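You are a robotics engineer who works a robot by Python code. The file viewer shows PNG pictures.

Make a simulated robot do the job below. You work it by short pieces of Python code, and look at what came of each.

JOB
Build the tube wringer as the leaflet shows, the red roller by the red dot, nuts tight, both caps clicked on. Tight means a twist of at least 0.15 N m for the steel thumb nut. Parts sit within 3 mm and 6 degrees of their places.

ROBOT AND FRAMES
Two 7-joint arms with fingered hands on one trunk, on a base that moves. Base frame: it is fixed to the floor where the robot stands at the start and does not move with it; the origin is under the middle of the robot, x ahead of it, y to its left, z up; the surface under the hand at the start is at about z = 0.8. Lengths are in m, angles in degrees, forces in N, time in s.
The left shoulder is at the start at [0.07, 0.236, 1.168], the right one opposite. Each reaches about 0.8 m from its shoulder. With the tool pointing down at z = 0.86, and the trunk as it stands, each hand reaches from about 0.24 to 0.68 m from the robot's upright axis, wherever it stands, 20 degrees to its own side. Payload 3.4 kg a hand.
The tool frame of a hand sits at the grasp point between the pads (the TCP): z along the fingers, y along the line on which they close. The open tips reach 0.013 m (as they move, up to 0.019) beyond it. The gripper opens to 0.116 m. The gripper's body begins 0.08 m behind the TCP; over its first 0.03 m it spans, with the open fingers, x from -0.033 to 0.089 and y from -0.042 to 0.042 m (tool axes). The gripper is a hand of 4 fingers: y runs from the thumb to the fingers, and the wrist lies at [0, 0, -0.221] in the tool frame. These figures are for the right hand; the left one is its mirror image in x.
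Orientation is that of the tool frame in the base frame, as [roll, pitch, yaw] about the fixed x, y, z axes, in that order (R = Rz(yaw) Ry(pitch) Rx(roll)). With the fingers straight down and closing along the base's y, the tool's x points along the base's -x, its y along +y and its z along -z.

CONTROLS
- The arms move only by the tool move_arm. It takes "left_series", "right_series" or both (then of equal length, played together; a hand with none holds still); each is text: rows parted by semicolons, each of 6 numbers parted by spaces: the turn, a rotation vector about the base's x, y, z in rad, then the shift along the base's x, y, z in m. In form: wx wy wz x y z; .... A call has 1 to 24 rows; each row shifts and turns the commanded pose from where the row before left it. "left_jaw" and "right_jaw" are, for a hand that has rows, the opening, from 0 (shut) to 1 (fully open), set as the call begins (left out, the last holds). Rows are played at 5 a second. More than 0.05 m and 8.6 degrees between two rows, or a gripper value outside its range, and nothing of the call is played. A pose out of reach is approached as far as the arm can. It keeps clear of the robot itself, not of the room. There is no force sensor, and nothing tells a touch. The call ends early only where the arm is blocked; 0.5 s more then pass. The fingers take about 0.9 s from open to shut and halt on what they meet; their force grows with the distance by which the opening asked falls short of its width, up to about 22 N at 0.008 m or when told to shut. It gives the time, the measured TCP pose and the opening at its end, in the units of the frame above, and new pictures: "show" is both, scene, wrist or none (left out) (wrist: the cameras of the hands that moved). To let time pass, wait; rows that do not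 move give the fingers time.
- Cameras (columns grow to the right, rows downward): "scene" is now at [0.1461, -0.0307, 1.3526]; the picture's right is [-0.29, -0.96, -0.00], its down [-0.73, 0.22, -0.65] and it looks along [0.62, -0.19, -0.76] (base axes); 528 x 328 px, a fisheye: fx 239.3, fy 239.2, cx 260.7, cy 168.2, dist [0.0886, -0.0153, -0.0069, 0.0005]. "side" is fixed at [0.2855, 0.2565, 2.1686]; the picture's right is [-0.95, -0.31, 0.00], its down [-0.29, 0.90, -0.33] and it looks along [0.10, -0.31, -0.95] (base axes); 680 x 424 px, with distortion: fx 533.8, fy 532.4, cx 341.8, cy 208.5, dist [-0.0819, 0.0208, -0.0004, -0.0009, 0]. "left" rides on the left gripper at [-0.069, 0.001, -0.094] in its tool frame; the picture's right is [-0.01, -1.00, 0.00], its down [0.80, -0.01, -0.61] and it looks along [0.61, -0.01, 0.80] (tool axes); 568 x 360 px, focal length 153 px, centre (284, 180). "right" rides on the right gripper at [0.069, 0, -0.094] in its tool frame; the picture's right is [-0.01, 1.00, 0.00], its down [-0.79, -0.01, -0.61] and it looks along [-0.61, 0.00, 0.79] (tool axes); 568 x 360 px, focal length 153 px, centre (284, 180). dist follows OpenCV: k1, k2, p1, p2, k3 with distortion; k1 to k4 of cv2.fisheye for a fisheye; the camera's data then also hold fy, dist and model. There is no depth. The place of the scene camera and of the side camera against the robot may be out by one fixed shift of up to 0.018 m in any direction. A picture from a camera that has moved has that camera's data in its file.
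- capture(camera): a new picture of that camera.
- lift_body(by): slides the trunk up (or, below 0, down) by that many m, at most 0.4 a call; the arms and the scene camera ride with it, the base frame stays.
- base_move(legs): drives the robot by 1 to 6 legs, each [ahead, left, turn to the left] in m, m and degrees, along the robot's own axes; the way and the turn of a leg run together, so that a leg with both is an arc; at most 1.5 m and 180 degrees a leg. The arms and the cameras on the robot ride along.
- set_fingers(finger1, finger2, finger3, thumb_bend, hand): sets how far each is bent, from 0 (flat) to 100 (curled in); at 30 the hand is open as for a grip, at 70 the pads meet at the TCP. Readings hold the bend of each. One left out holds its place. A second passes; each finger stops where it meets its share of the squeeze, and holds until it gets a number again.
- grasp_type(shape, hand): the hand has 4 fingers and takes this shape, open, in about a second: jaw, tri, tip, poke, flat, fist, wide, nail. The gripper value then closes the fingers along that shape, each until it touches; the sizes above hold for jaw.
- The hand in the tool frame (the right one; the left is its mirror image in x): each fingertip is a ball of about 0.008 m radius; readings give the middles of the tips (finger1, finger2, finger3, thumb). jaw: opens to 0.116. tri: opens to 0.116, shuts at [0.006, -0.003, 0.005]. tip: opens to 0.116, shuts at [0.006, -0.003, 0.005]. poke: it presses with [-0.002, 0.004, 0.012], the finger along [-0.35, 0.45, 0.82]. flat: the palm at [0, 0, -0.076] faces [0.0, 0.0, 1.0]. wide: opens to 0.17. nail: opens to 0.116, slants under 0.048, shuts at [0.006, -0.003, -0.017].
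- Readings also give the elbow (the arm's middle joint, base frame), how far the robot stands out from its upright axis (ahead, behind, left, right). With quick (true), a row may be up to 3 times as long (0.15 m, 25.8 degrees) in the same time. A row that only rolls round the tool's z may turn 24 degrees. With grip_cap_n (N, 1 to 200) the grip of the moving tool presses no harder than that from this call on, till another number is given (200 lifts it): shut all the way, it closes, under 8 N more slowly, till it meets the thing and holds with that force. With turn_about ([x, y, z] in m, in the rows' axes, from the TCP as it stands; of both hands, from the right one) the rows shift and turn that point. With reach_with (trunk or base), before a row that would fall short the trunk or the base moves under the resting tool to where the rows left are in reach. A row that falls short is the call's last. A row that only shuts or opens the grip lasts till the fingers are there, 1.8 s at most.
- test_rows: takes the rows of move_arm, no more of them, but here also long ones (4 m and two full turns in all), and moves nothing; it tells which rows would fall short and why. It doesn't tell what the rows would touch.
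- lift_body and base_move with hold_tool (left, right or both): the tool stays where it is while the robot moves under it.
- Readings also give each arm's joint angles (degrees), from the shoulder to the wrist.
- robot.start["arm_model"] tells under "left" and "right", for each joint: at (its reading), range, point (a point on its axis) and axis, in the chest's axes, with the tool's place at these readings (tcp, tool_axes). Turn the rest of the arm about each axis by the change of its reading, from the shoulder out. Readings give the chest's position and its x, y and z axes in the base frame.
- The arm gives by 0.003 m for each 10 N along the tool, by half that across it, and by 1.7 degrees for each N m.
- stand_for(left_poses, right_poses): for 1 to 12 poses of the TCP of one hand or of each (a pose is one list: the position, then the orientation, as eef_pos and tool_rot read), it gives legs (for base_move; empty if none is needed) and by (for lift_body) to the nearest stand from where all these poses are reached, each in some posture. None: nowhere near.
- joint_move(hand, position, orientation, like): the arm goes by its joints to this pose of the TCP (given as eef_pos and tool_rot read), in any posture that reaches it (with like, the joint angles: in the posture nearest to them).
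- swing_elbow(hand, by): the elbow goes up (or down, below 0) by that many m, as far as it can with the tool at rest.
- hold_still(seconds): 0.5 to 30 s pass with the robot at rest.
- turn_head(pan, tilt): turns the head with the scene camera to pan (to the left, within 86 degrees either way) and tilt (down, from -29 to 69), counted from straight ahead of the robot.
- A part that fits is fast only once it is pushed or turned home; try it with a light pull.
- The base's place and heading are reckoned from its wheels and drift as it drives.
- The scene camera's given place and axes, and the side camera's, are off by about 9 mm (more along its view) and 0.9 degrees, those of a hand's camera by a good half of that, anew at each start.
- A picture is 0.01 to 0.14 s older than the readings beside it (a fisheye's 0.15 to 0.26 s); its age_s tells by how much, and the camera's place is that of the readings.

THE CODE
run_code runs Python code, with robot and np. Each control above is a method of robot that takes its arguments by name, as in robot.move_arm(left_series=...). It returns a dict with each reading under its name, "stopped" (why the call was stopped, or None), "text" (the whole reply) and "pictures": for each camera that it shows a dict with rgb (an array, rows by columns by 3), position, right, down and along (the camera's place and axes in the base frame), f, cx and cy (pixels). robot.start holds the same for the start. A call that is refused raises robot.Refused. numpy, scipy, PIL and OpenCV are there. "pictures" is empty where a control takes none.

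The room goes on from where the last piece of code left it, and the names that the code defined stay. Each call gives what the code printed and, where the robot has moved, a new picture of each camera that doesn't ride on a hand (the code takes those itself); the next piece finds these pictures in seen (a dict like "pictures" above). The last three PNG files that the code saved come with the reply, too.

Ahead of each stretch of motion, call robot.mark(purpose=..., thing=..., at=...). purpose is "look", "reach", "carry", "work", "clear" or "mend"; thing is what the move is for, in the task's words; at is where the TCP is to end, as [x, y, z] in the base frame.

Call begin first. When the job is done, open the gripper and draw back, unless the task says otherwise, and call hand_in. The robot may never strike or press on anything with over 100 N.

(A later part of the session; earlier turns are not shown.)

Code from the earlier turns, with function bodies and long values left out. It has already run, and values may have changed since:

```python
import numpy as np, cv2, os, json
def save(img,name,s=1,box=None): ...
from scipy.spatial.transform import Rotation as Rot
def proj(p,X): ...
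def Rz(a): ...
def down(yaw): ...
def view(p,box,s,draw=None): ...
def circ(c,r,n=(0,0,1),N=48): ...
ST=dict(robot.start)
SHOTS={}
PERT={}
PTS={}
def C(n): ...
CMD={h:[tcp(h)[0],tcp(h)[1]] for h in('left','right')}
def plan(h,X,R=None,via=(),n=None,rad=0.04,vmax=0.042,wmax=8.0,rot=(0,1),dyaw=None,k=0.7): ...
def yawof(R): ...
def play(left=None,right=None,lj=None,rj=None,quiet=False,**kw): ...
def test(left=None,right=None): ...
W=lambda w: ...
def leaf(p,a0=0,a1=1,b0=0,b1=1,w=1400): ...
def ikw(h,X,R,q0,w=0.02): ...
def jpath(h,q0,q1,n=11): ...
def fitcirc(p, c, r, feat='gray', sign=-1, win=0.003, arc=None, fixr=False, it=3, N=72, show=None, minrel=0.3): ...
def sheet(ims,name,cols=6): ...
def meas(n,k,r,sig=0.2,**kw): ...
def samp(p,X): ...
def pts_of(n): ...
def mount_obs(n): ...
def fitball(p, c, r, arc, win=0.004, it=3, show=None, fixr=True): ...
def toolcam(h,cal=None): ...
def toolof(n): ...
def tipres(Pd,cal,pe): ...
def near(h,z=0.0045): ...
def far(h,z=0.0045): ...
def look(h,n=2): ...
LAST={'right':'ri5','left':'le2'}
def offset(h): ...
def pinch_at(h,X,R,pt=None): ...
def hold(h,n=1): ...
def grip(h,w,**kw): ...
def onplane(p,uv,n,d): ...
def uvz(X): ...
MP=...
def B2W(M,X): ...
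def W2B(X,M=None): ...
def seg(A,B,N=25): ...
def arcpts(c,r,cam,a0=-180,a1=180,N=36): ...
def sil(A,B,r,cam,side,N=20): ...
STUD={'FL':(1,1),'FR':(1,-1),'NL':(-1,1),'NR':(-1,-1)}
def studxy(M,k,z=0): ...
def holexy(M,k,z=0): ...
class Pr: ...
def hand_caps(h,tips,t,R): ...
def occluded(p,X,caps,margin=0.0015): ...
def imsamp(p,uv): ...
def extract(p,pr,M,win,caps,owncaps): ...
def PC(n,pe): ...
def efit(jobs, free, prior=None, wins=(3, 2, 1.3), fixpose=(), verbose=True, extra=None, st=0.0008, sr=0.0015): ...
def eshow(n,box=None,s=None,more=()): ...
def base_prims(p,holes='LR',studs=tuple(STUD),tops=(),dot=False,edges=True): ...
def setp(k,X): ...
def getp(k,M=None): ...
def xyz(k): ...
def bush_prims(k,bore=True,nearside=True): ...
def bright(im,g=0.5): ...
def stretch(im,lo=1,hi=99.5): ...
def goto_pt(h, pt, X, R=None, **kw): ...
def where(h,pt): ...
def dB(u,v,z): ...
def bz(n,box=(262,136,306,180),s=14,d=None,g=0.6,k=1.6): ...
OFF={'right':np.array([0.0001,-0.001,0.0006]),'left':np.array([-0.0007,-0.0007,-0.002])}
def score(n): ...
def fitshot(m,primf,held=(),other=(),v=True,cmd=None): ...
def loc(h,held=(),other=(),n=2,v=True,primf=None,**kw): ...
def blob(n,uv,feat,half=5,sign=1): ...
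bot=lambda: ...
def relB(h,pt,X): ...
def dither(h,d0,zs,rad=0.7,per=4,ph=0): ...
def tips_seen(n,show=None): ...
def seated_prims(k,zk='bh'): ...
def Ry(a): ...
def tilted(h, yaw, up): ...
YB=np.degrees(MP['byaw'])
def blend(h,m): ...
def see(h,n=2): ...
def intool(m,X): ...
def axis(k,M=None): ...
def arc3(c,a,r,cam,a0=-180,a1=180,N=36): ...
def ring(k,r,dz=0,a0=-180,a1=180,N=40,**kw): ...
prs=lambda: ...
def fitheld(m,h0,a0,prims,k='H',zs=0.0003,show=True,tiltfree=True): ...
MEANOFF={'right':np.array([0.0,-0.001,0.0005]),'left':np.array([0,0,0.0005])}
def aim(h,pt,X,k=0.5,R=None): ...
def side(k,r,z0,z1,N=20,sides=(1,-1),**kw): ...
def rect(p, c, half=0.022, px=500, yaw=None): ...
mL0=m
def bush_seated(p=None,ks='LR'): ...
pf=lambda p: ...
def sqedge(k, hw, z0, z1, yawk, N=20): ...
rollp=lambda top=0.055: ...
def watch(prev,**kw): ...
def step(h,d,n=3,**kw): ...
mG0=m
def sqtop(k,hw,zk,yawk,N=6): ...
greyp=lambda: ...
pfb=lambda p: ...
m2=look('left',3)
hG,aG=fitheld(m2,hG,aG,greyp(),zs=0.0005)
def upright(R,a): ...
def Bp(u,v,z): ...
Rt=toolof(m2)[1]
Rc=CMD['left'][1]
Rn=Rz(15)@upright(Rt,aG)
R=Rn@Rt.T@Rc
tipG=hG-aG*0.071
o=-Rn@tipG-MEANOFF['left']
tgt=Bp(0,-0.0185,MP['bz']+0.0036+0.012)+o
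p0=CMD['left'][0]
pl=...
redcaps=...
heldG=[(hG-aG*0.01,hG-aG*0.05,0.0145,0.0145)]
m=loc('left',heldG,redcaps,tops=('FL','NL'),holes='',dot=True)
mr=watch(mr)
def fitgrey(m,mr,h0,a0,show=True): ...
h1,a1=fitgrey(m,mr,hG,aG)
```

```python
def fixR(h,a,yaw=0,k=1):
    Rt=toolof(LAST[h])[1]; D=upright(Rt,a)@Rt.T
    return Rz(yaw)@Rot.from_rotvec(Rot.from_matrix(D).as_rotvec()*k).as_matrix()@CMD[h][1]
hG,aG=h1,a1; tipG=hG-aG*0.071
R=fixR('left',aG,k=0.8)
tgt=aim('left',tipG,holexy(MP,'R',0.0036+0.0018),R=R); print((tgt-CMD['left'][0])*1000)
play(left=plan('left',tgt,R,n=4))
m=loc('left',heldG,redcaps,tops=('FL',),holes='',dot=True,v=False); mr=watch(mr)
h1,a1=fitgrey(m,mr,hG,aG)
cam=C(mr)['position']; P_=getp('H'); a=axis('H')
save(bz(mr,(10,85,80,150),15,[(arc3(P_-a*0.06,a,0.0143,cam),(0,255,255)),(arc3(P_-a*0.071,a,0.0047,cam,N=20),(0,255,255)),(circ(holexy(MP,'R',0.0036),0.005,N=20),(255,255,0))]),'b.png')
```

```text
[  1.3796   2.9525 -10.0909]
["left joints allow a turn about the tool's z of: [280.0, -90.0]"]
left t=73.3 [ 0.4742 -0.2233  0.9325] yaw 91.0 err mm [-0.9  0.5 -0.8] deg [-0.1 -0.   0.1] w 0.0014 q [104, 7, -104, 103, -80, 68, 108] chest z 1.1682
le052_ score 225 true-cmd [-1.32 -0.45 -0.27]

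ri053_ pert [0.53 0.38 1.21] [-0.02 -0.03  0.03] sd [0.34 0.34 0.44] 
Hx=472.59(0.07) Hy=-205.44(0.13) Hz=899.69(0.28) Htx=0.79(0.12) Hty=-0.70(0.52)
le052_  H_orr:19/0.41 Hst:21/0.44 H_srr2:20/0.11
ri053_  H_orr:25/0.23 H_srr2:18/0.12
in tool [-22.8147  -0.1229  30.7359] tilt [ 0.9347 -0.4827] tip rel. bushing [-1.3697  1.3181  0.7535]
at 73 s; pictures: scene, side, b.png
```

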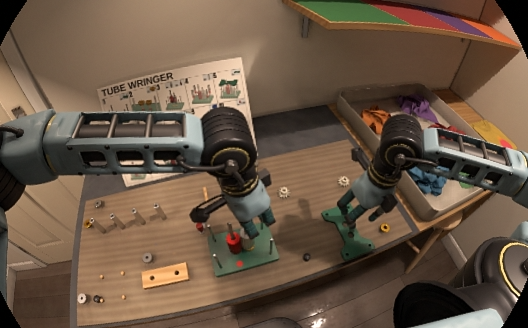

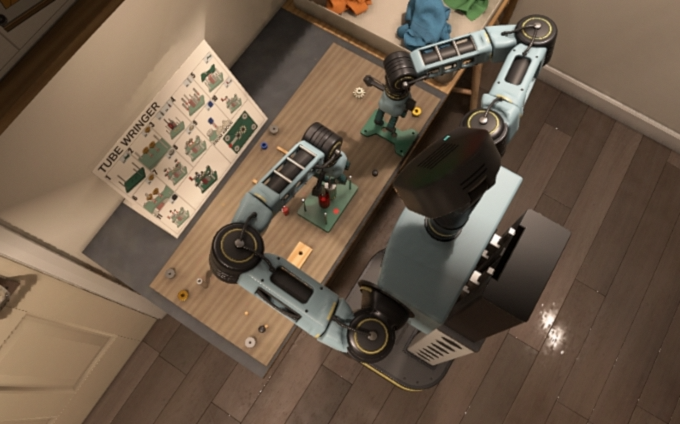

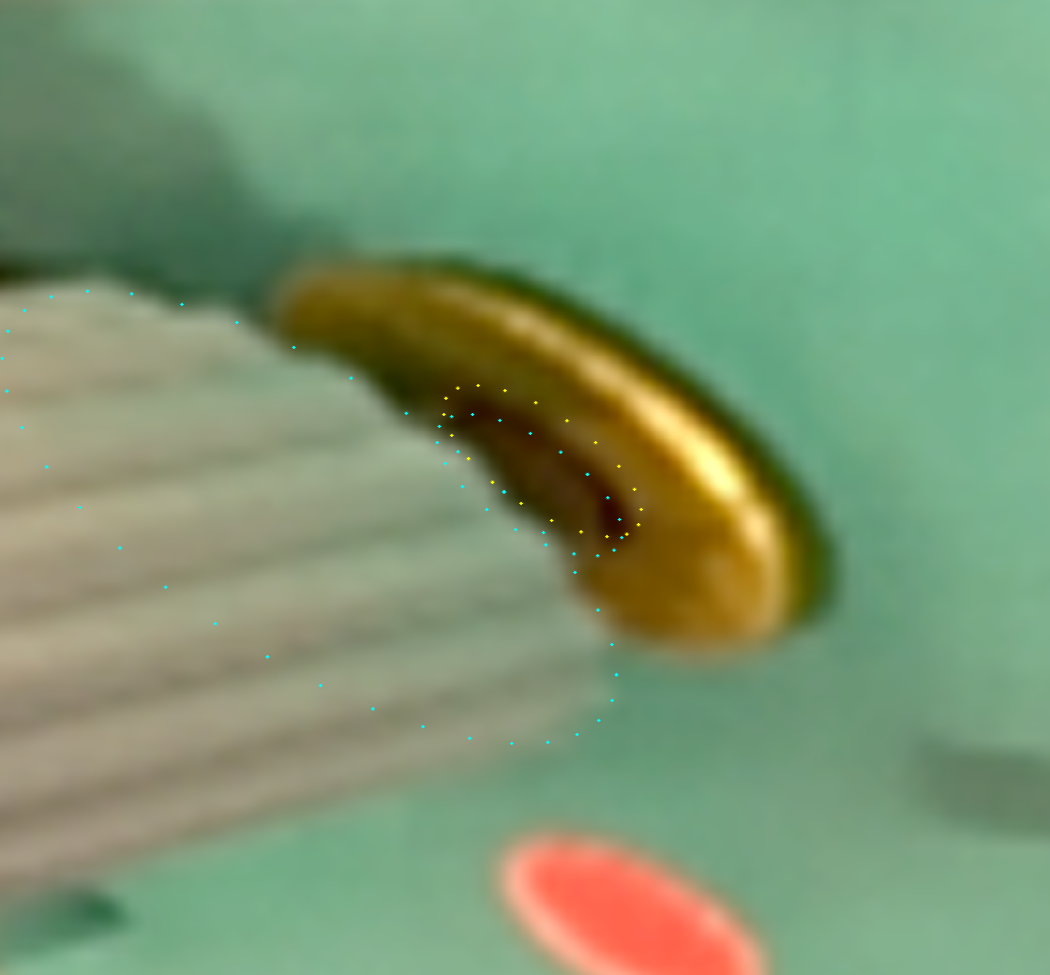

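```python
c,R=CMD['left']
play(left=[(c+dB(0.7,-0.9,-0.5),R),(c+dB(0.7,-0.9,-2.5),R),(c+dB(0.7,-0.9,-5.5),R)],quiet=True)
m=loc('left',heldG,redcaps,tops=('FL',),holes='',dot=True,v=False); mr=watch(mr)
h2,a2=fitgrey(m,mr,h1,a1,False); d=relB('left',h2-a2*0.071,holexy(MP,'R',0.0036))
if d[2]<-3:
    step('left',(0,0,-10.8-d[2]))
    m=loc('left',heldG,redcaps,tops=('FL',),holes='',dot=True,v=False); mr=watch(mr)
    h2,a2=fitgrey(m,mr,h2,a2,False)
cam=C(mr)['position']; P_=getp('H'); a=axis('H')
save(bz(mr,(10,85,80,150),12,[(arc3(P_-a*0.06,a,0.0143,cam),(0,255,255))]),'b.png')
```

```text
["left joints allow a turn about the tool's z of: [280.0, -90.0]"]
le054_ score 214 true-cmd [-1.8   0.63  0.16]

ri055_ pert [0.52 0.39 1.23] [-0.03 -0.03  0.02] sd [0.34 0.34 0.44] 
in tool [-22.3905  -0.304   31.1685] tilt [ 0.6107 -0.2116] tip rel. bushing [-0.7047  0.6021 -4.7047]
["left joints allow a turn about the tool's z of: [280.0, -90.0]"]
le056_ score 208 true-cmd [-1.71 -0.29  0.36]

ri057_ pert [0.57 0.34 1.25] [-0.03 -0.03  0.01] sd [0.34 0.34 0.45] 
in tool [-22.1158  -0.2103  32.3402] tilt [0.368  0.6583] tip rel. bushing [ -0.157   -1.7553 -11.7005]
at 76 s; pictures: scene, side, b.png
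```

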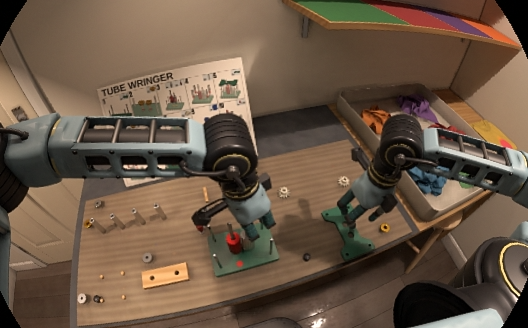

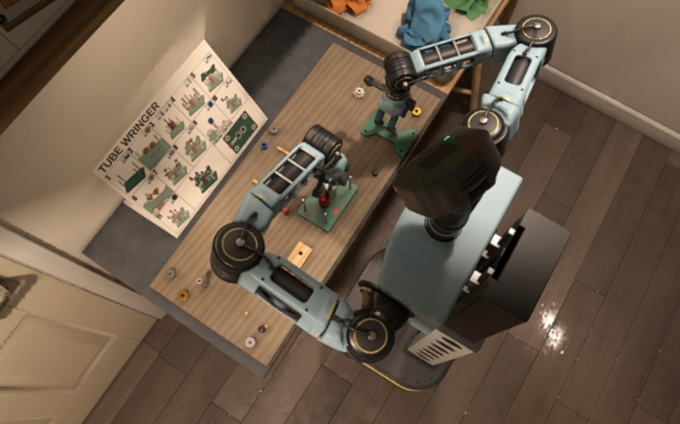

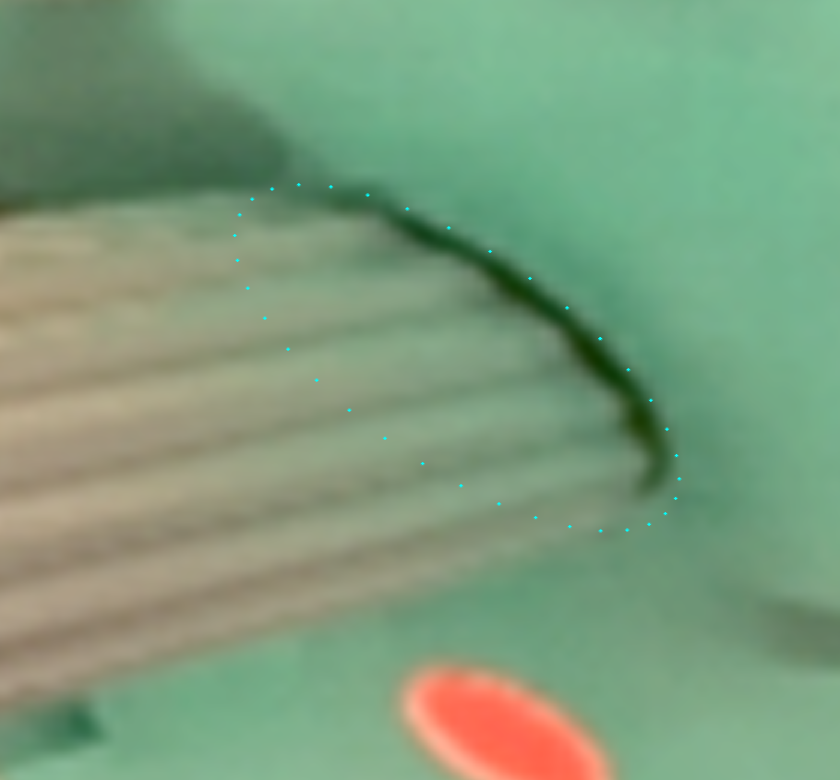

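```python
robot.mark(purpose='clear',thing='grey roller',at=(CMD['left'][0]+[0,0,0.06]).tolist())
play(left=hold('left',3),lj=W(0.02))
m=loc('left',heldG,redcaps,tops=('FL',),holes='',dot=True,v=False); mGrey=m
MP.update(spr=0.007,spb=0.004,spl=0.0655)
def spacer_prims(k,bottom=True,z1=-0.003):
    o=[ring(k,'spr',0,N=30,feat='Y'),ring(k,'spb',0,N=20,feat='Y',sig=0.6)]+side(k,'spr',-0.062,z1,sig=0.6)
    if bottom: o.append(ring(k,'spr','spl',110,250,14))
    return o
for i in range(1,5): setp('S%d'%i,np.r_[PTS['sp%d'%i][:2],0.8745])
jobs={'le2':(spacer_prims('S1')+spacer_prims('S2'),),'le034_':(spacer_prims('S1')+spacer_prims('S2'),),mL0:(spacer_prims('S1')+spacer_prims('S2'),),mG0:(spacer_prims('S1'),),'le038_':(spacer_prims('S1')+spacer_prims('S2'),)}
efit(jobs,xyz('S1')+xyz('S2')+['spr','spb','spl'],fixpose=list(jobs),wins=(5,3,2,1.3))
save(eshow(mL0),'a.png'); save(view(SHOTS[m],(224,40,344,180),7),'b.png')
for i in range(1,5): print(W2B(getp('S%d'%i)))
```

```text
["left joints allow a turn about the tool's z of: [280.0, -90.0]"]
left t=76.9 [ 0.4746 -0.2238  0.9209] yaw 90.9 err mm [-1.   1.1 -0.8] deg [ 0. -0.  0.] w 0.0197 q [102, 6, -105, 103, -81, 67, 108] chest z 1.1682
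le058_ score 213 true-cmd [-1.26 -0.05 -0.46]
S1x=654.57(0.19) S1y=-50.75(0.13) S1z=875.06(0.18) S2x=669.02(0.22) S2y=6.27(0.06) S2z=875.24(0.22) spr=6.76(0.03) spb=3.13(0.10) spl=63.68(0.14)
le2  S1_ospr:38/0.28 S1_ospb:20/0.12 S1_sspr:36/0.20 S2_ospr:39/0.28 S2_ospb:19/0.13 S2_sspr:35/0.19
le034_  S1_ospr:35/0.36 S1_ospb:20/0.30 S1_sspr:39/0.12 S2_ospr:39/0.31 S2_ospb:20/0.45 S2_sspr:37/0.10
le035_  S1_ospr:39/0.16 S1_ospb:20/0.33 S1_sspr:39/0.14 S2_ospr:20/0.22 S2_sspr:38/0.27
le047_  S1_ospr:33/0.57 S1_ospb:17/1.05 S1_sspr:39/0.07
le038_  S1_ospr:13/0.48 S1_ospb:16/0.75 S1_sspr:39/0.48 S2_ospr:20/0.51 S2_ospb:13/0.71 S2_sspr:40/0.42
[0.1376 0.1803 0.0507]
[0.1374 0.2391 0.0509]
[0.1385 0.2989 0.0501]
[0.1384 0.3591 0.0501]
at 77 s; pictures: scene, side, a.png, b.png
```

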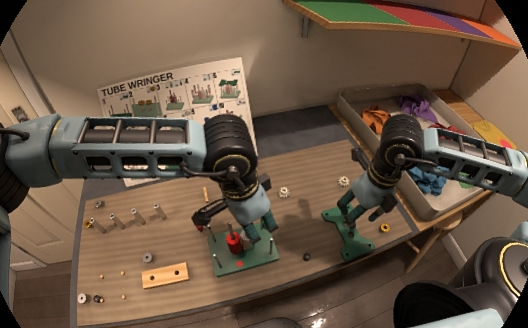

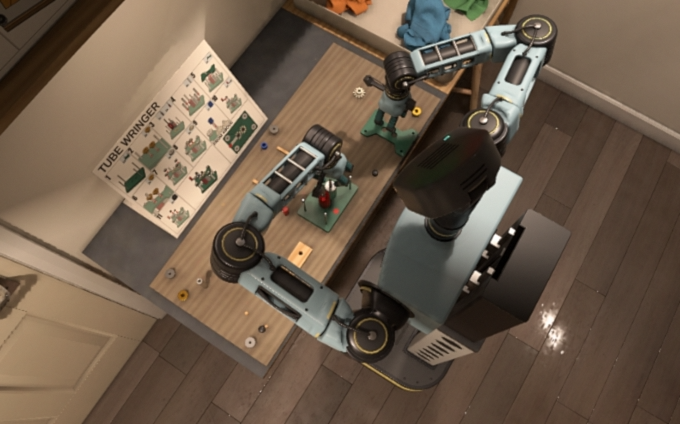

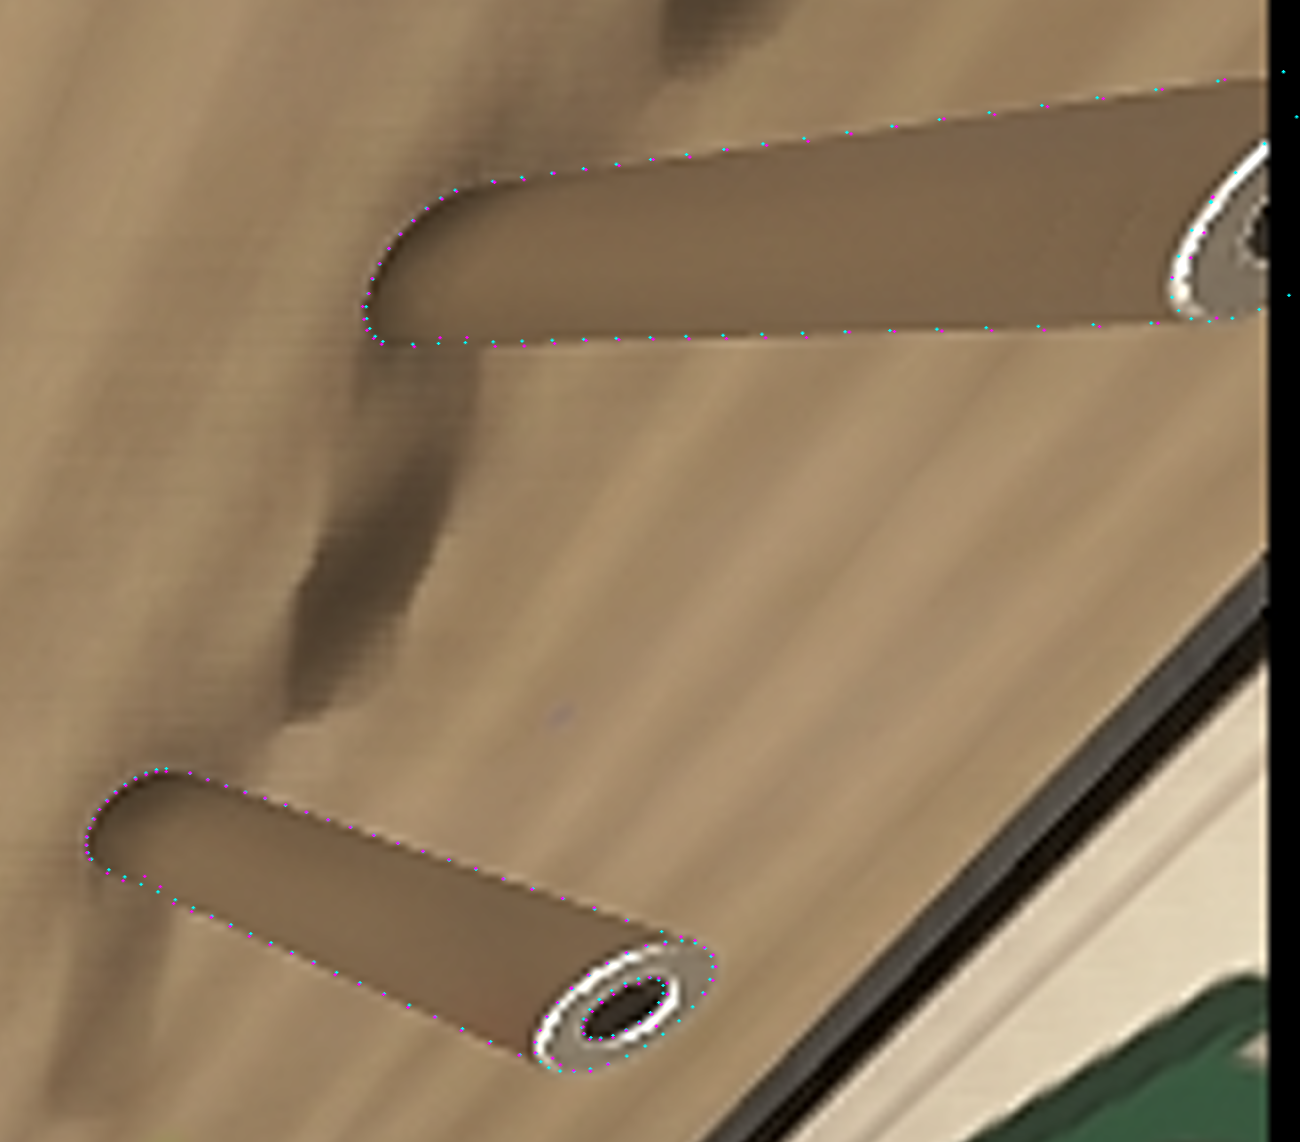

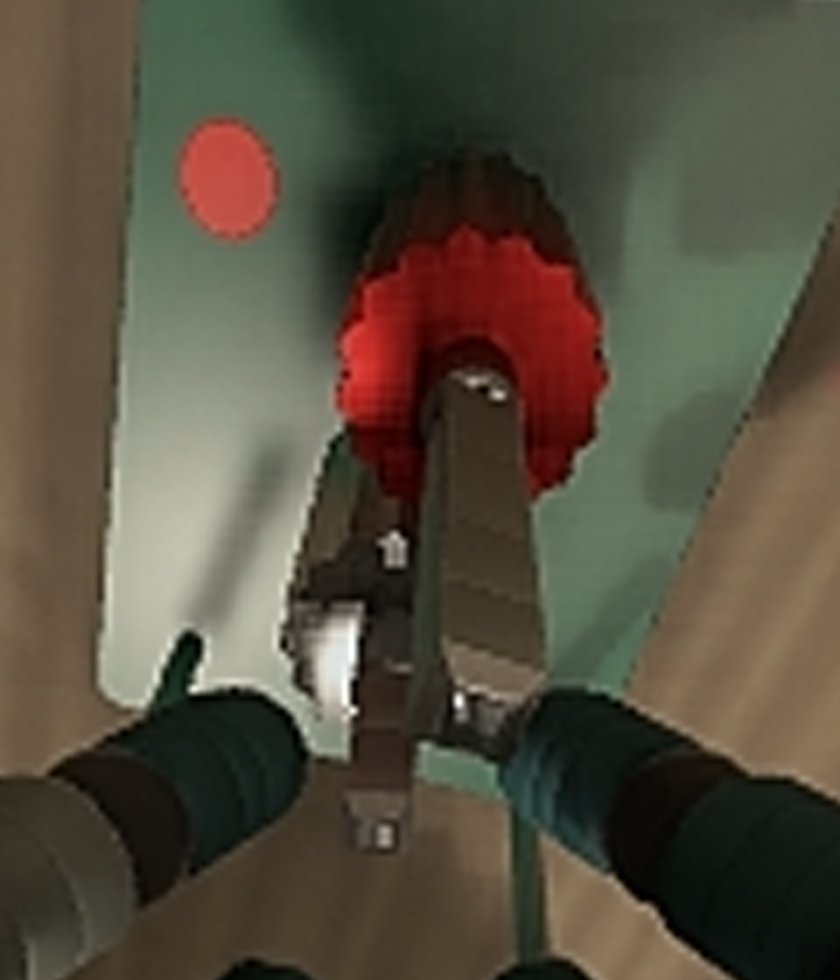

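```python
MEANOFF['left']=np.array([-0.0005,-0.0006,-0.001])
def over(h,tgt,R,zt,rad=0.035,**kw):
    p0=CMD[h][0]; via=[]
    if zt-p0[2]>0.004: via.append(np.r_[p0[:2],zt])
    if zt-tgt[2]>0.004: via.append(np.r_[tgt[:2],zt])
    return plan(h,tgt,R,via=via,rad=rad,**kw)
R=down(YB+90)
tgt=pinch_at('left',getp('S1')-[0,0,0.007],R,near('left',0.0055)+[0,-0.0005,0])-MEANOFF['left']
p0=CMD['left'][0]
pl=plan('left',tgt,R,via=[np.r_[p0[:2],0.99],np.r_[(p0[:2]+tgt[:2])/2,0.985],np.r_[tgt[:2],0.94]],rad=0.035,rot=(0.2,0.7),n=16)
print(np.array([W2B(p) for p,_ in pl]).round(3))
robot.mark(purpose='reach',thing='first spacer',at=tgt.tolist())
play(left=pl,lj=W(0.026))
m=see('left',3)
def landmarks(ks): return lambda p:sum([spacer_prims(k) for k in ks],[])
print(fitshot(m,landmarks(['S1','S2'])),OFF['left'])
print('spacer top in tool',intool(m,getp('S1'))*1000)
save(eshow(m,(214,20,354,200),6),'a.png'); save(leaf(C(m),0,1,0.1,1,1200),'b.png')
```

```text
[[ 0.008 -0.033  0.107]
 [ 0.008 -0.033  0.121]
 [ 0.008 -0.032  0.14 ]
 [ 0.014 -0.023  0.159]
 [ 0.028 -0.003  0.164]
 [ 0.043  0.02   0.163]
 [ 0.059  0.044  0.161]
 [ 0.075  0.069  0.157]
 [ 0.091  0.092  0.148]
 [ 0.106  0.115  0.137]
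 [ 0.12   0.136  0.127]
 [ 0.132  0.153  0.113]
 [ 0.137  0.161  0.093]
 [ 0.137  0.162  0.074]
 [ 0.137  0.162  0.06 ]
 [ 0.137  0.162  0.05 ]]
["left joints allow a turn about the tool's z of: [230.0, -110.0]"]
left t=80.6 [ 0.6467 -0.0683  0.874 ] yaw 75.7 err mm [-3.2  0.1 -0.6] deg [ 0.1 -0.   0.1] w 0.0243 q [96, 30, -111, 94, -86, 72, 62] chest z 1.1688

le059_ pert [-1.11 -0.1   0.25] [-0.02 -0.01  0.02] sd [0.17 0.18 0.35] S1_ospr:23/0.77 S1_ospb:8/0.35 S1_sspr:8/0.62 S2_ospr:21/0.50 S2_ospb:11/0.45 S2_sspr:29/0.17
57.24126819640792 [-0.0021 -0.0012 -0.0013]
spacer top in tool [-20.0269  -1.9055  -1.7041]
at 81 s; pictures: scene, side, a.png, b.png
```

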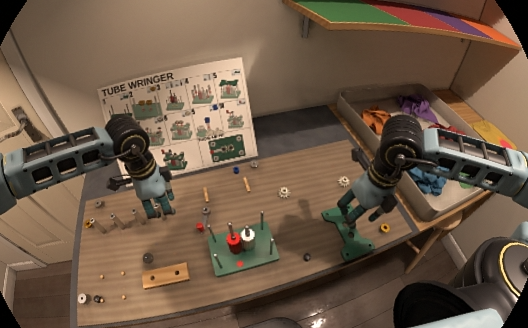

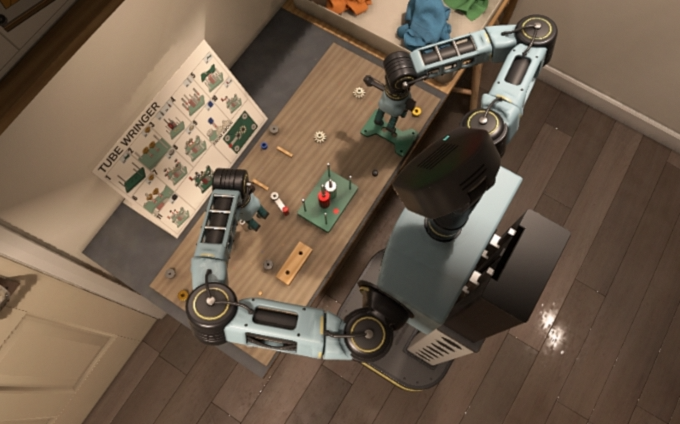

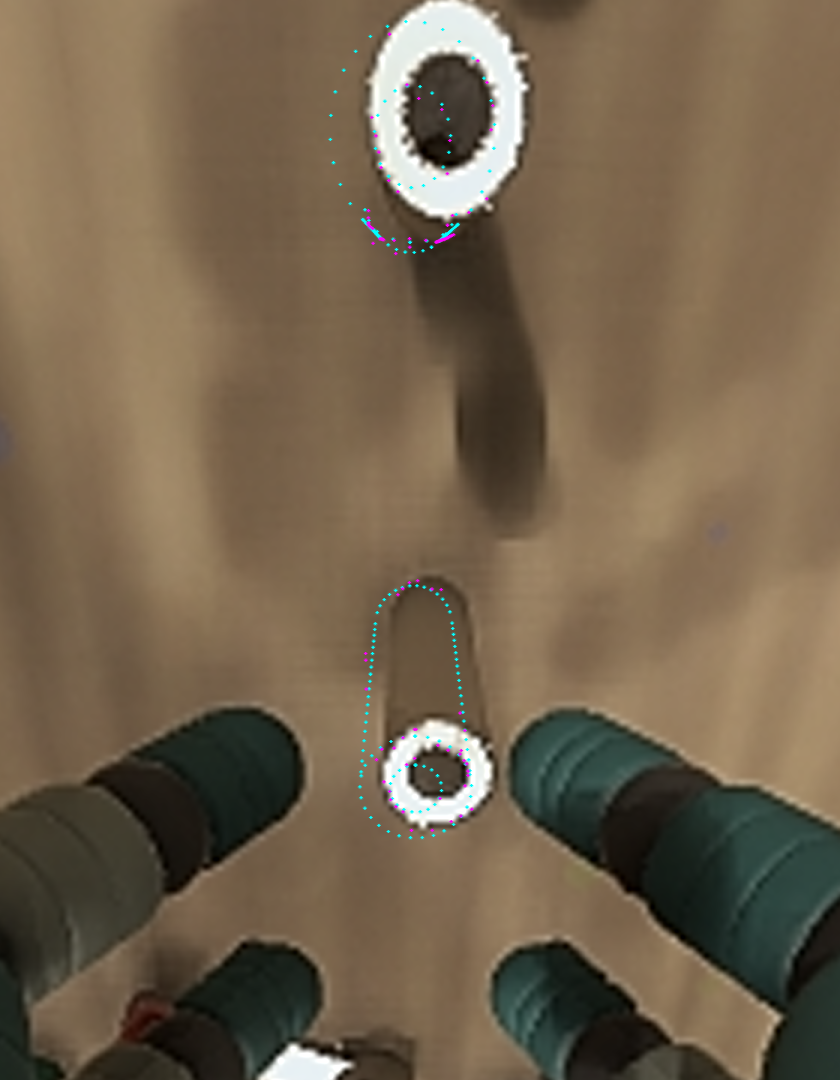

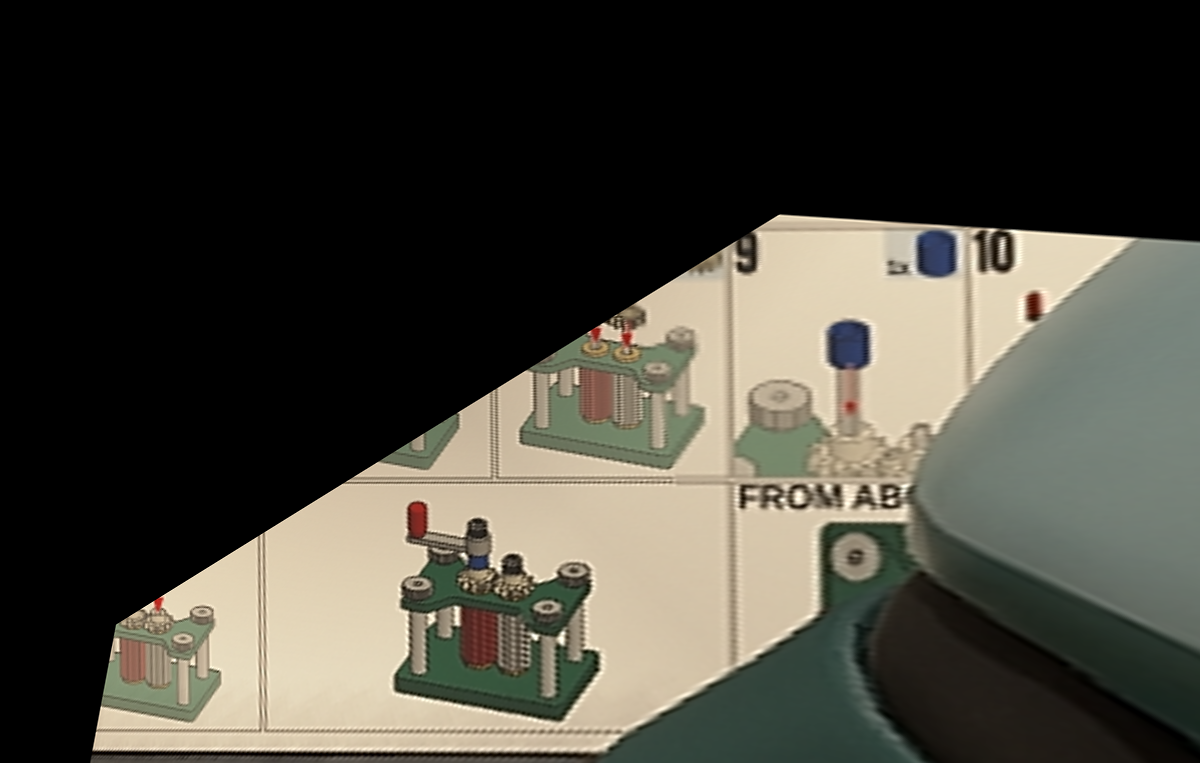

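```python
def edgescore(p,prims,M,caps,shifts):
    sc=np.zeros(len(shifts))
    for pr in prims:
        X=pr.fn(M,p['position']); uv=proj(p,X); tg=np.gradient(uv,axis=0); sp=np.linalg.norm(tg,axis=1); tg/=sp[:,None]+1e-12; nn=np.c_[tg[:,1],-tg[:,0]]
        ok=(uv[:,0]>8)&(uv[:,0]<p['rgb'].shape[1]-8)&(uv[:,1]>8)&(uv[:,1]<(290 if p['cam']=='right' else 248 if p['cam']=='left' else 999))&((X-p['position'])@p['along']>0.01)&~occluded(p,X,caps,0.001)
        if ok.sum()==0: continue
        U=proj(p,(X[ok][None]+shifts[:,None,:]).reshape(-1,3)).reshape(len(shifts),-1,2)
        g=imsamp(p,U+0.6*nn[ok])-imsamp(p,U-0.6*nn[ok])
        sc+=(np.sqrt(np.minimum(np.linalg.norm(g,axis=2),60))*np.clip(sp[ok],0,2)).sum(1)
    return sc
def capsof(m,other=()):
    p=C(m); caps=list(other)
    if p['cam'] in('left','right'): t,R=toolof(m); caps+=hand_caps(p['cam'],p['st'][p['cam']+'_fingertips'],t,R)
    return caps
def coarse(m,prims,k=None,rng=0.007,st=0.0006,other=()):
    a=np.arange(-rng,rng+1e-9,st); sh=np.array([[x,y,0] for x in a for y in a])
    sc=edgescore(C(m),prims,MP,capsof(m,other),sh); s=sh[sc.argmax()]
    if k: setp(k,getp(k)+s)
    else: PERT[m]=PERT.get(m,np.zeros(6))-np.r_[s,0,0,0]
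    return s
def find(m,k,prims,free=(),rng=0.007,other=(),v=True,**kw):
    s=coarse(m,prims,k,rng,other=other)
    efit({m:(prims,(),other)},[k+'x',k+'y']+list(free),fixpose=[m],wins=(1.5,1.2),verbose=v,**kw)
    x=intool(m,getp(k)); print(k,'coarse',(s*1000).round(1)[:2],'in tool',(x*1000).round(2)); return x
blend('left',m); MP.update(spb=0.0035,spr=0.0068,spl=0.0645)
find(m,'S1',spacer_prims('S1')); find(m,'S2',spacer_prims('S2')[:2],['spb','spr'])
find(m,'S1',spacer_prims('S1'),['spl'],rng=0.001)
save(eshow(m,(254,105,314,170),10),'a.png')
```

```text
S1x=658.49(0.07) S1y=-49.23(0.09)
le059_  S1_ospr:44/0.30 S1_ospb:20/0.38 S1_sspr:39/0.17
S1 coarse [3.8 1.4] in tool [-21.34  -4.74  -1.06]
S2x=673.05(0.05) S2y=8.02(0.04) spb=3.52(0.07) spr=6.43(0.04)
le059_  S2_ospr:28/0.20 S2_ospb:20/0.21
S2 coarse [4.4 1.4] in tool [-80.41  -4.62  -1.1 ]
S1x=658.41(0.07) S1y=-48.93(0.07) spl=64.24(0.68)
le059_  S1_ospr:44/0.11 S1_ospb:20/0.18 S1_sspr:37/0.51
S1 coarse [0.2 0.2] in tool [-21.61  -4.58  -1.06]
at 81 s; pictures: a.png
```

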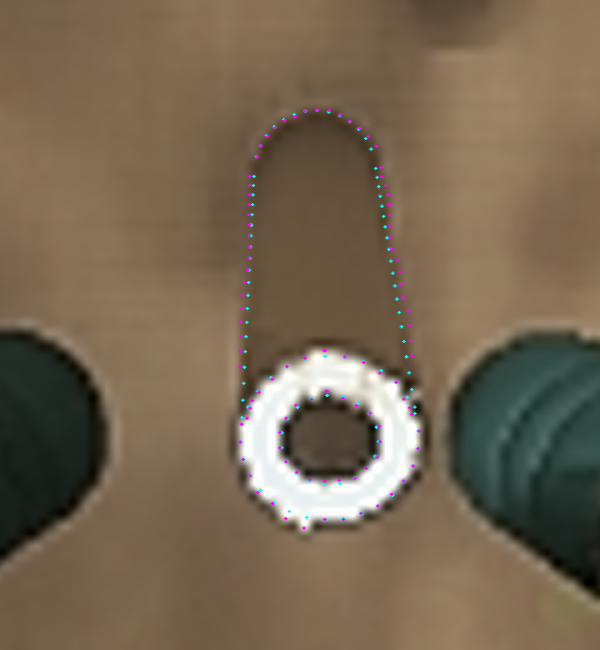

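```python
MP.update(spr=0.00655,spb=0.0036,spo=0.007,spl=0.064)
def spacer_prims(k,bottom=True,z1=-0.004):
    o=[ring(k,'spr',0,N=30,feat='Y'),ring(k,'spb',0,N=20,feat='Y',sig=0.6)]+side(k,'spo',-0.061,z1,sig=0.6)
    if bottom: o.append(ring(k,'spo','spl',110,250,14))
    return o
for i in range(1,5): MP['S%dz'%i]=0.8733
find(m,'S1',spacer_prims('S1'),rng=0.002); find(m,'S2',spacer_prims('S2')[:2],rng=0.002)
def center_on(h,k,pt,dz,n=3,gain=(0.9,0.9,0.9)):
    d=(getp(k)+[0,0,dz]-where(h,pt))*gain; print('shift',(d*1000).round(1))
    play(**{h:plan(h,CMD[h][0]+d,n=n,k=0.3)},quiet=True)
NPL=near('left',0.0053)+[0,-0.0005,0]
center_on('left','S1',NPL,-0.007,gain=(0.8,0.9,1.1))
m=see('left'); x=find(m,'S1',spacer_prims('S1'),rng=0.004); find(m,'S2',spacer_prims('S2')[:2],rng=0.004); print(np.linalg.norm(getp('S1')-getp('S2')))
```

```text
S1x=658.26(0.06) S1y=-49.81(0.07)
le059_  S1_ospr:30/0.13 S1_ospb:20/0.18 S1_sspo:36/0.11 S1_ospo:14/0.17
S1 coarse [-0.2 -0.8] in tool [-20.72  -4.65   0.7 ]
S2x=673.15(0.05) S2y=8.21(0.04)
le059_  S2_ospr:30/0.25 S2_ospb:20/0.23
S2 coarse [0.4 0.4] in tool [-80.62  -4.66   0.84]
shift [ 3.5  0.6 -2.6]
["left joints allow a turn about the tool's z of: [230.0, -110.0]"]
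S1x=657.67(0.06) S1y=-50.14(0.07)
le060_  S1_ospr:30/0.18 S1_ospb:20/0.18 S1_sspo:36/0.15 S1_ospo:14/0.25
S1 coarse [-0.4 -0.4] in tool [-17.77  -0.57  -1.96]
S2x=672.46(0.06) S2y=7.69(0.04)
le060_  S2_ospr:30/0.30 S2_ospb:20/0.24
S2 coarse [-0.4 -0.4] in tool [-77.45  -0.53  -1.92]
0.05968496978791889
at 82 s; pictures: scene, side
```

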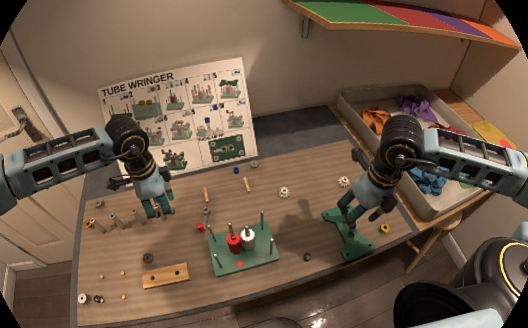

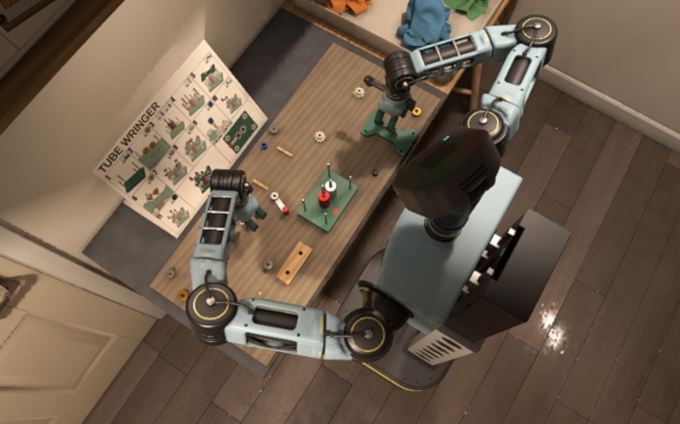

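```python
c,R=CMD['left']
play(left=[(c+dB(0,-1.0,0),R)]*5,lj=W(0.006))
m1=see('left'); print(ST['left_fingertips'])
setp('H',getp('S1')); MP.update(Htx=0,Hty=0)
x=find(m1,'H',spacer_prims('H'),['Htx','Hty'],rng=0.003,prior=dict(Htx=0.05,Hty=0.05)); aS=toolof(m1)[1].T@axis('H')
robot.mark(purpose='carry',thing='first spacer',at=studxy(MP,'FR',0.065).tolist())
play(left=plan('left',CMD['left'][0]+[0,0,0.03],n=4))
m2=see('left'); print(ST['left_fingertips'])
hS,aS=fitheld(m2,x,aS,spacer_prims('H'),zs=0.0005)
sheet([view(SHOTS[m1],(254,105,314,170),10),eshow(m2,(254,105,314,170),10)],'a.png',2)
```

```text
["left joints allow a turn about the tool's z of: [230.0, -110.0]"]
left t=83.1 [ 0.6523 -0.0683  0.8703] yaw 75.7 err mm [-0.9  0.5 -1.6] deg [ 0.1 -0.   0.1] w 0.0093 q [96, 30, -111, 93, -86, 72, 61] chest z 1.1688
[[-0.0194, 0.0123, 0.0043], [0.0192, 0.0064, 0.002], [0.019, -0.0061, 0.0023], [-0.0177, -0.0104, 0.0037]]
Hx=656.76(0.10) Hy=-50.79(0.09) Htx=-1.49(0.17) Hty=0.29(0.15)
le061_  H_ospr:21/0.16 H_ospb:20/0.22 H_sspo:23/0.14 H_ospo:14/0.05
H coarse [-0.  -0.6] in tool [-18.38   0.48  -2.14]
["left joints allow a turn about the tool's z of: [230.0, -110.0]"]
left t=84.4 [ 0.653  -0.0673  0.9009] yaw 75.7 err mm [-0.2  1.5 -1. ] deg [ 0.1 -0.   0.1] w 0.0093 q [99, 31, -109, 94, -84, 75, 60] chest z 1.1688
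[[-0.0194, 0.0123, 0.0043], [0.0192, 0.0064, 0.002], [0.019, -0.0061, 0.0023], [-0.0177, -0.0104, 0.0037]]
Hx=657.07(0.12) Hy=-49.73(0.22) Hz=903.56(0.44) Htx=-1.23(0.17) Hty=0.40(0.18)
le062_  H_ospr:21/0.20 H_ospb:20/0.12 H_sspo:26/0.06 H_ospo:12/0.04
in tool [-18.66   0.45  -2.4 ] tilt uv [-1.3  0.1]
at 84 s; pictures: scene, side, a.png
```

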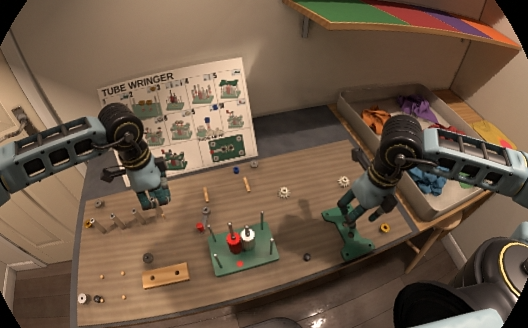

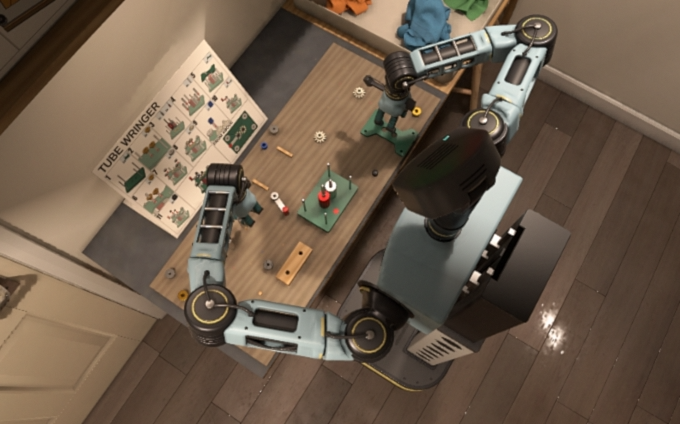

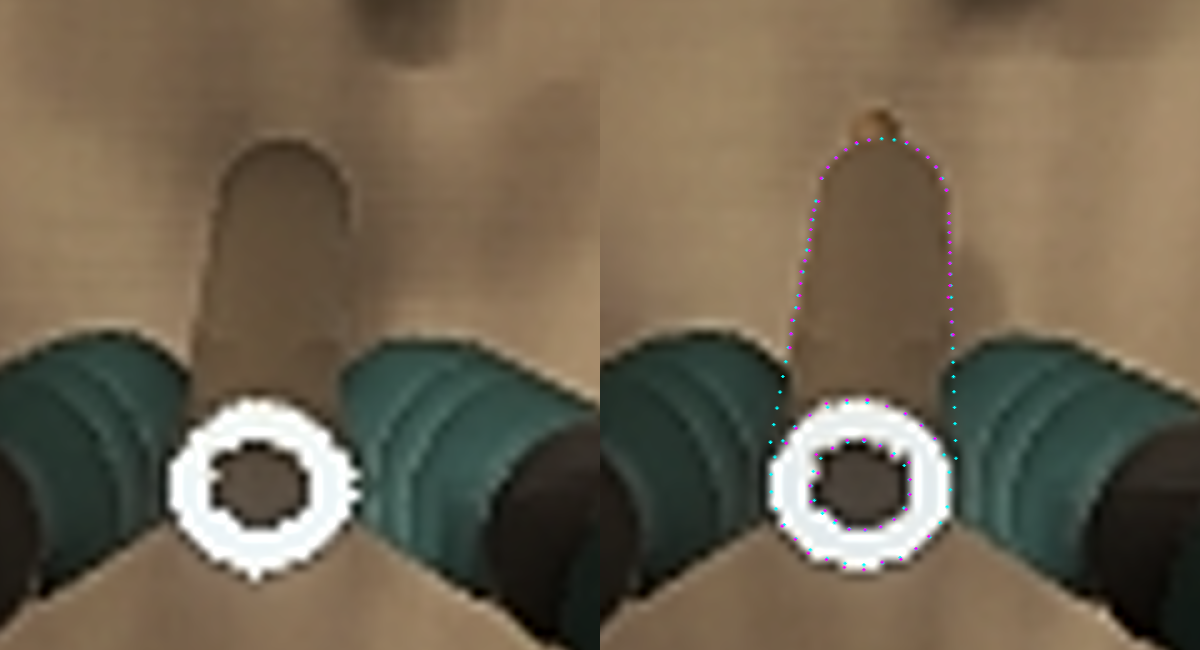

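```python
CAPS=redcaps+[(holexy(MP,'R',0.008),holexy(MP,'R',0.055),0.0145,0.0145),(holexy(MP,'R',0.06),holexy(MP,'R',0.102),0.005,0.005)]
def carry_to(h,pt,a,X,via,yaw=0,level=True,**kw):
    Rt=toolof(LAST[h])[1]; Rc=CMD[h][1]
    Rn=Rz(yaw)@(upright(Rt,a) if level else Rt); R=Rn@Rt.T@Rc; o=-Rn@pt-MEANOFF[h]
    pl=plan(h,np.array(X)+o,R,via=[np.array(v)+o for v in via],**kw)
    return pl
def spacer_to(stud,hS,aS,n=15):
    tip=hS-aS*0.064; X=studxy(MP,stud,MP['sz']+0.005); p0=where('left',tip); su,sv=STUD[stud]
    via={'FR':[Bp(0.075,0.0,0.93),X+[0,0,0.018]],'NR':[Bp(0.07,0.0,0.955),Bp(0.0,-0.055,0.95),X+[0,0,0.025]],
         'FL':[X+[0,0,0.02]],'NL':[Bp(-0.02,0.11,0.93),X+[0,0,0.018]]}[stud]
    pl=carry_to('left',tip,aS,X,[np.r_[p0[:2],0.895 if stud[1]=='R' else 0.915]]+via,rad=0.03,rot=(0.1,0.7),n=n)
    print(np.array([W2B(p+R@tip)+[0,0,MP['bz']] for p,R in pl]).round(3).tolist())
    return pl
play(left=spacer_to('FR',hS,aS))
OFF['left']=MEANOFF['left'].copy()
done=[]
def locS(hS,aS,stud,v=True):
    held=[(hS,hS-aS*0.06,0.0072,0.0072)]
    m=look('left',2); pf=lambda p:base_prims(p,holes='',studs=[k for k in STUD if k not in done],tops=[k for k in STUD],dot=True)
    PERT[m]=np.zeros(6); blend('left',m); coarse(m,pf(C(m)),None,0.005,other=CAPS); o=PERT[m].copy(); OFF['left']=toolof(m)[0]-CMD['left'][0]
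    s=fitshot(m,pf,held,CAPS,v); print('score %.0f'%s,OFF['left']*1000); D=efit.D
    h1,a1=fitheld(m,hS,aS,spacer_prims('H'),zs=0.0003,show=v); efit.D[m]=efit.D[m]+D[m]
    d=relB('left',h1-a1*0.064,studxy(MP,stud,MP['sz'])); print('end rel. stud top',d)
    return m,h1,a1,d
m,hS,aS,d=locS(hS,aS,'FR')
save(eshow(m,(164,10,384,200)),'a.png')
```

```text
[[0.142, 0.181, 0.85], [0.142, 0.182, 0.865], [0.141, 0.179, 0.883], [0.136, 0.164, 0.899], [0.127, 0.14, 0.904], [0.118, 0.115, 0.909], [0.108, 0.088, 0.914], [0.098, 0.061, 0.919], [0.088, 0.034, 0.925], [0.077, 0.009, 0.929], [0.065, -0.014, 0.931], [0.051, -0.032, 0.932], [0.04, -0.048, 0.931], [0.033, -0.057, 0.923], [0.033, -0.057, 0.914]]
["left joints allow a turn about the tool's z of: [250.0, -90.0]"]
left t=88.0 [ 0.4884 -0.2728  0.9746] yaw 75.8 err mm [-1.8  0.2 -1. ] deg [ 0.2 -0.   0.2] w 0.0093 q [104, -8, -99, 80, -73, 82, 85] chest z 1.1696

le063_ pert [-0.97 -0.63  1.33] [ 0.05 -0.02 -0.02] sd [0.36 0.35 0.41] eu1:34/0.19 eu-1:29/0.10 ev-1:26/0.13 studFR:38/0.14 studNR:40/0.06 topNR:20/0.17 dot:18/0.24
score 229 [-1.6095  0.0287  0.3505]
Hx=493.03(0.11) Hy=-254.99(0.15) Hz=978.29(0.28) Htx=0.35(0.18) Hty=-0.48(0.18)
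le063_  H_ospr:22/0.16 H_ospb:20/0.41 H_sspo:26/0.13 H_ospo:12/0.16
in tool [-18.55   0.25  -2.27] tilt uv [ 0.5 -0.4]
end rel. stud top [-1.5465  0.6351  6.2875]
at 88 s; pictures: scene, side, a.png
```

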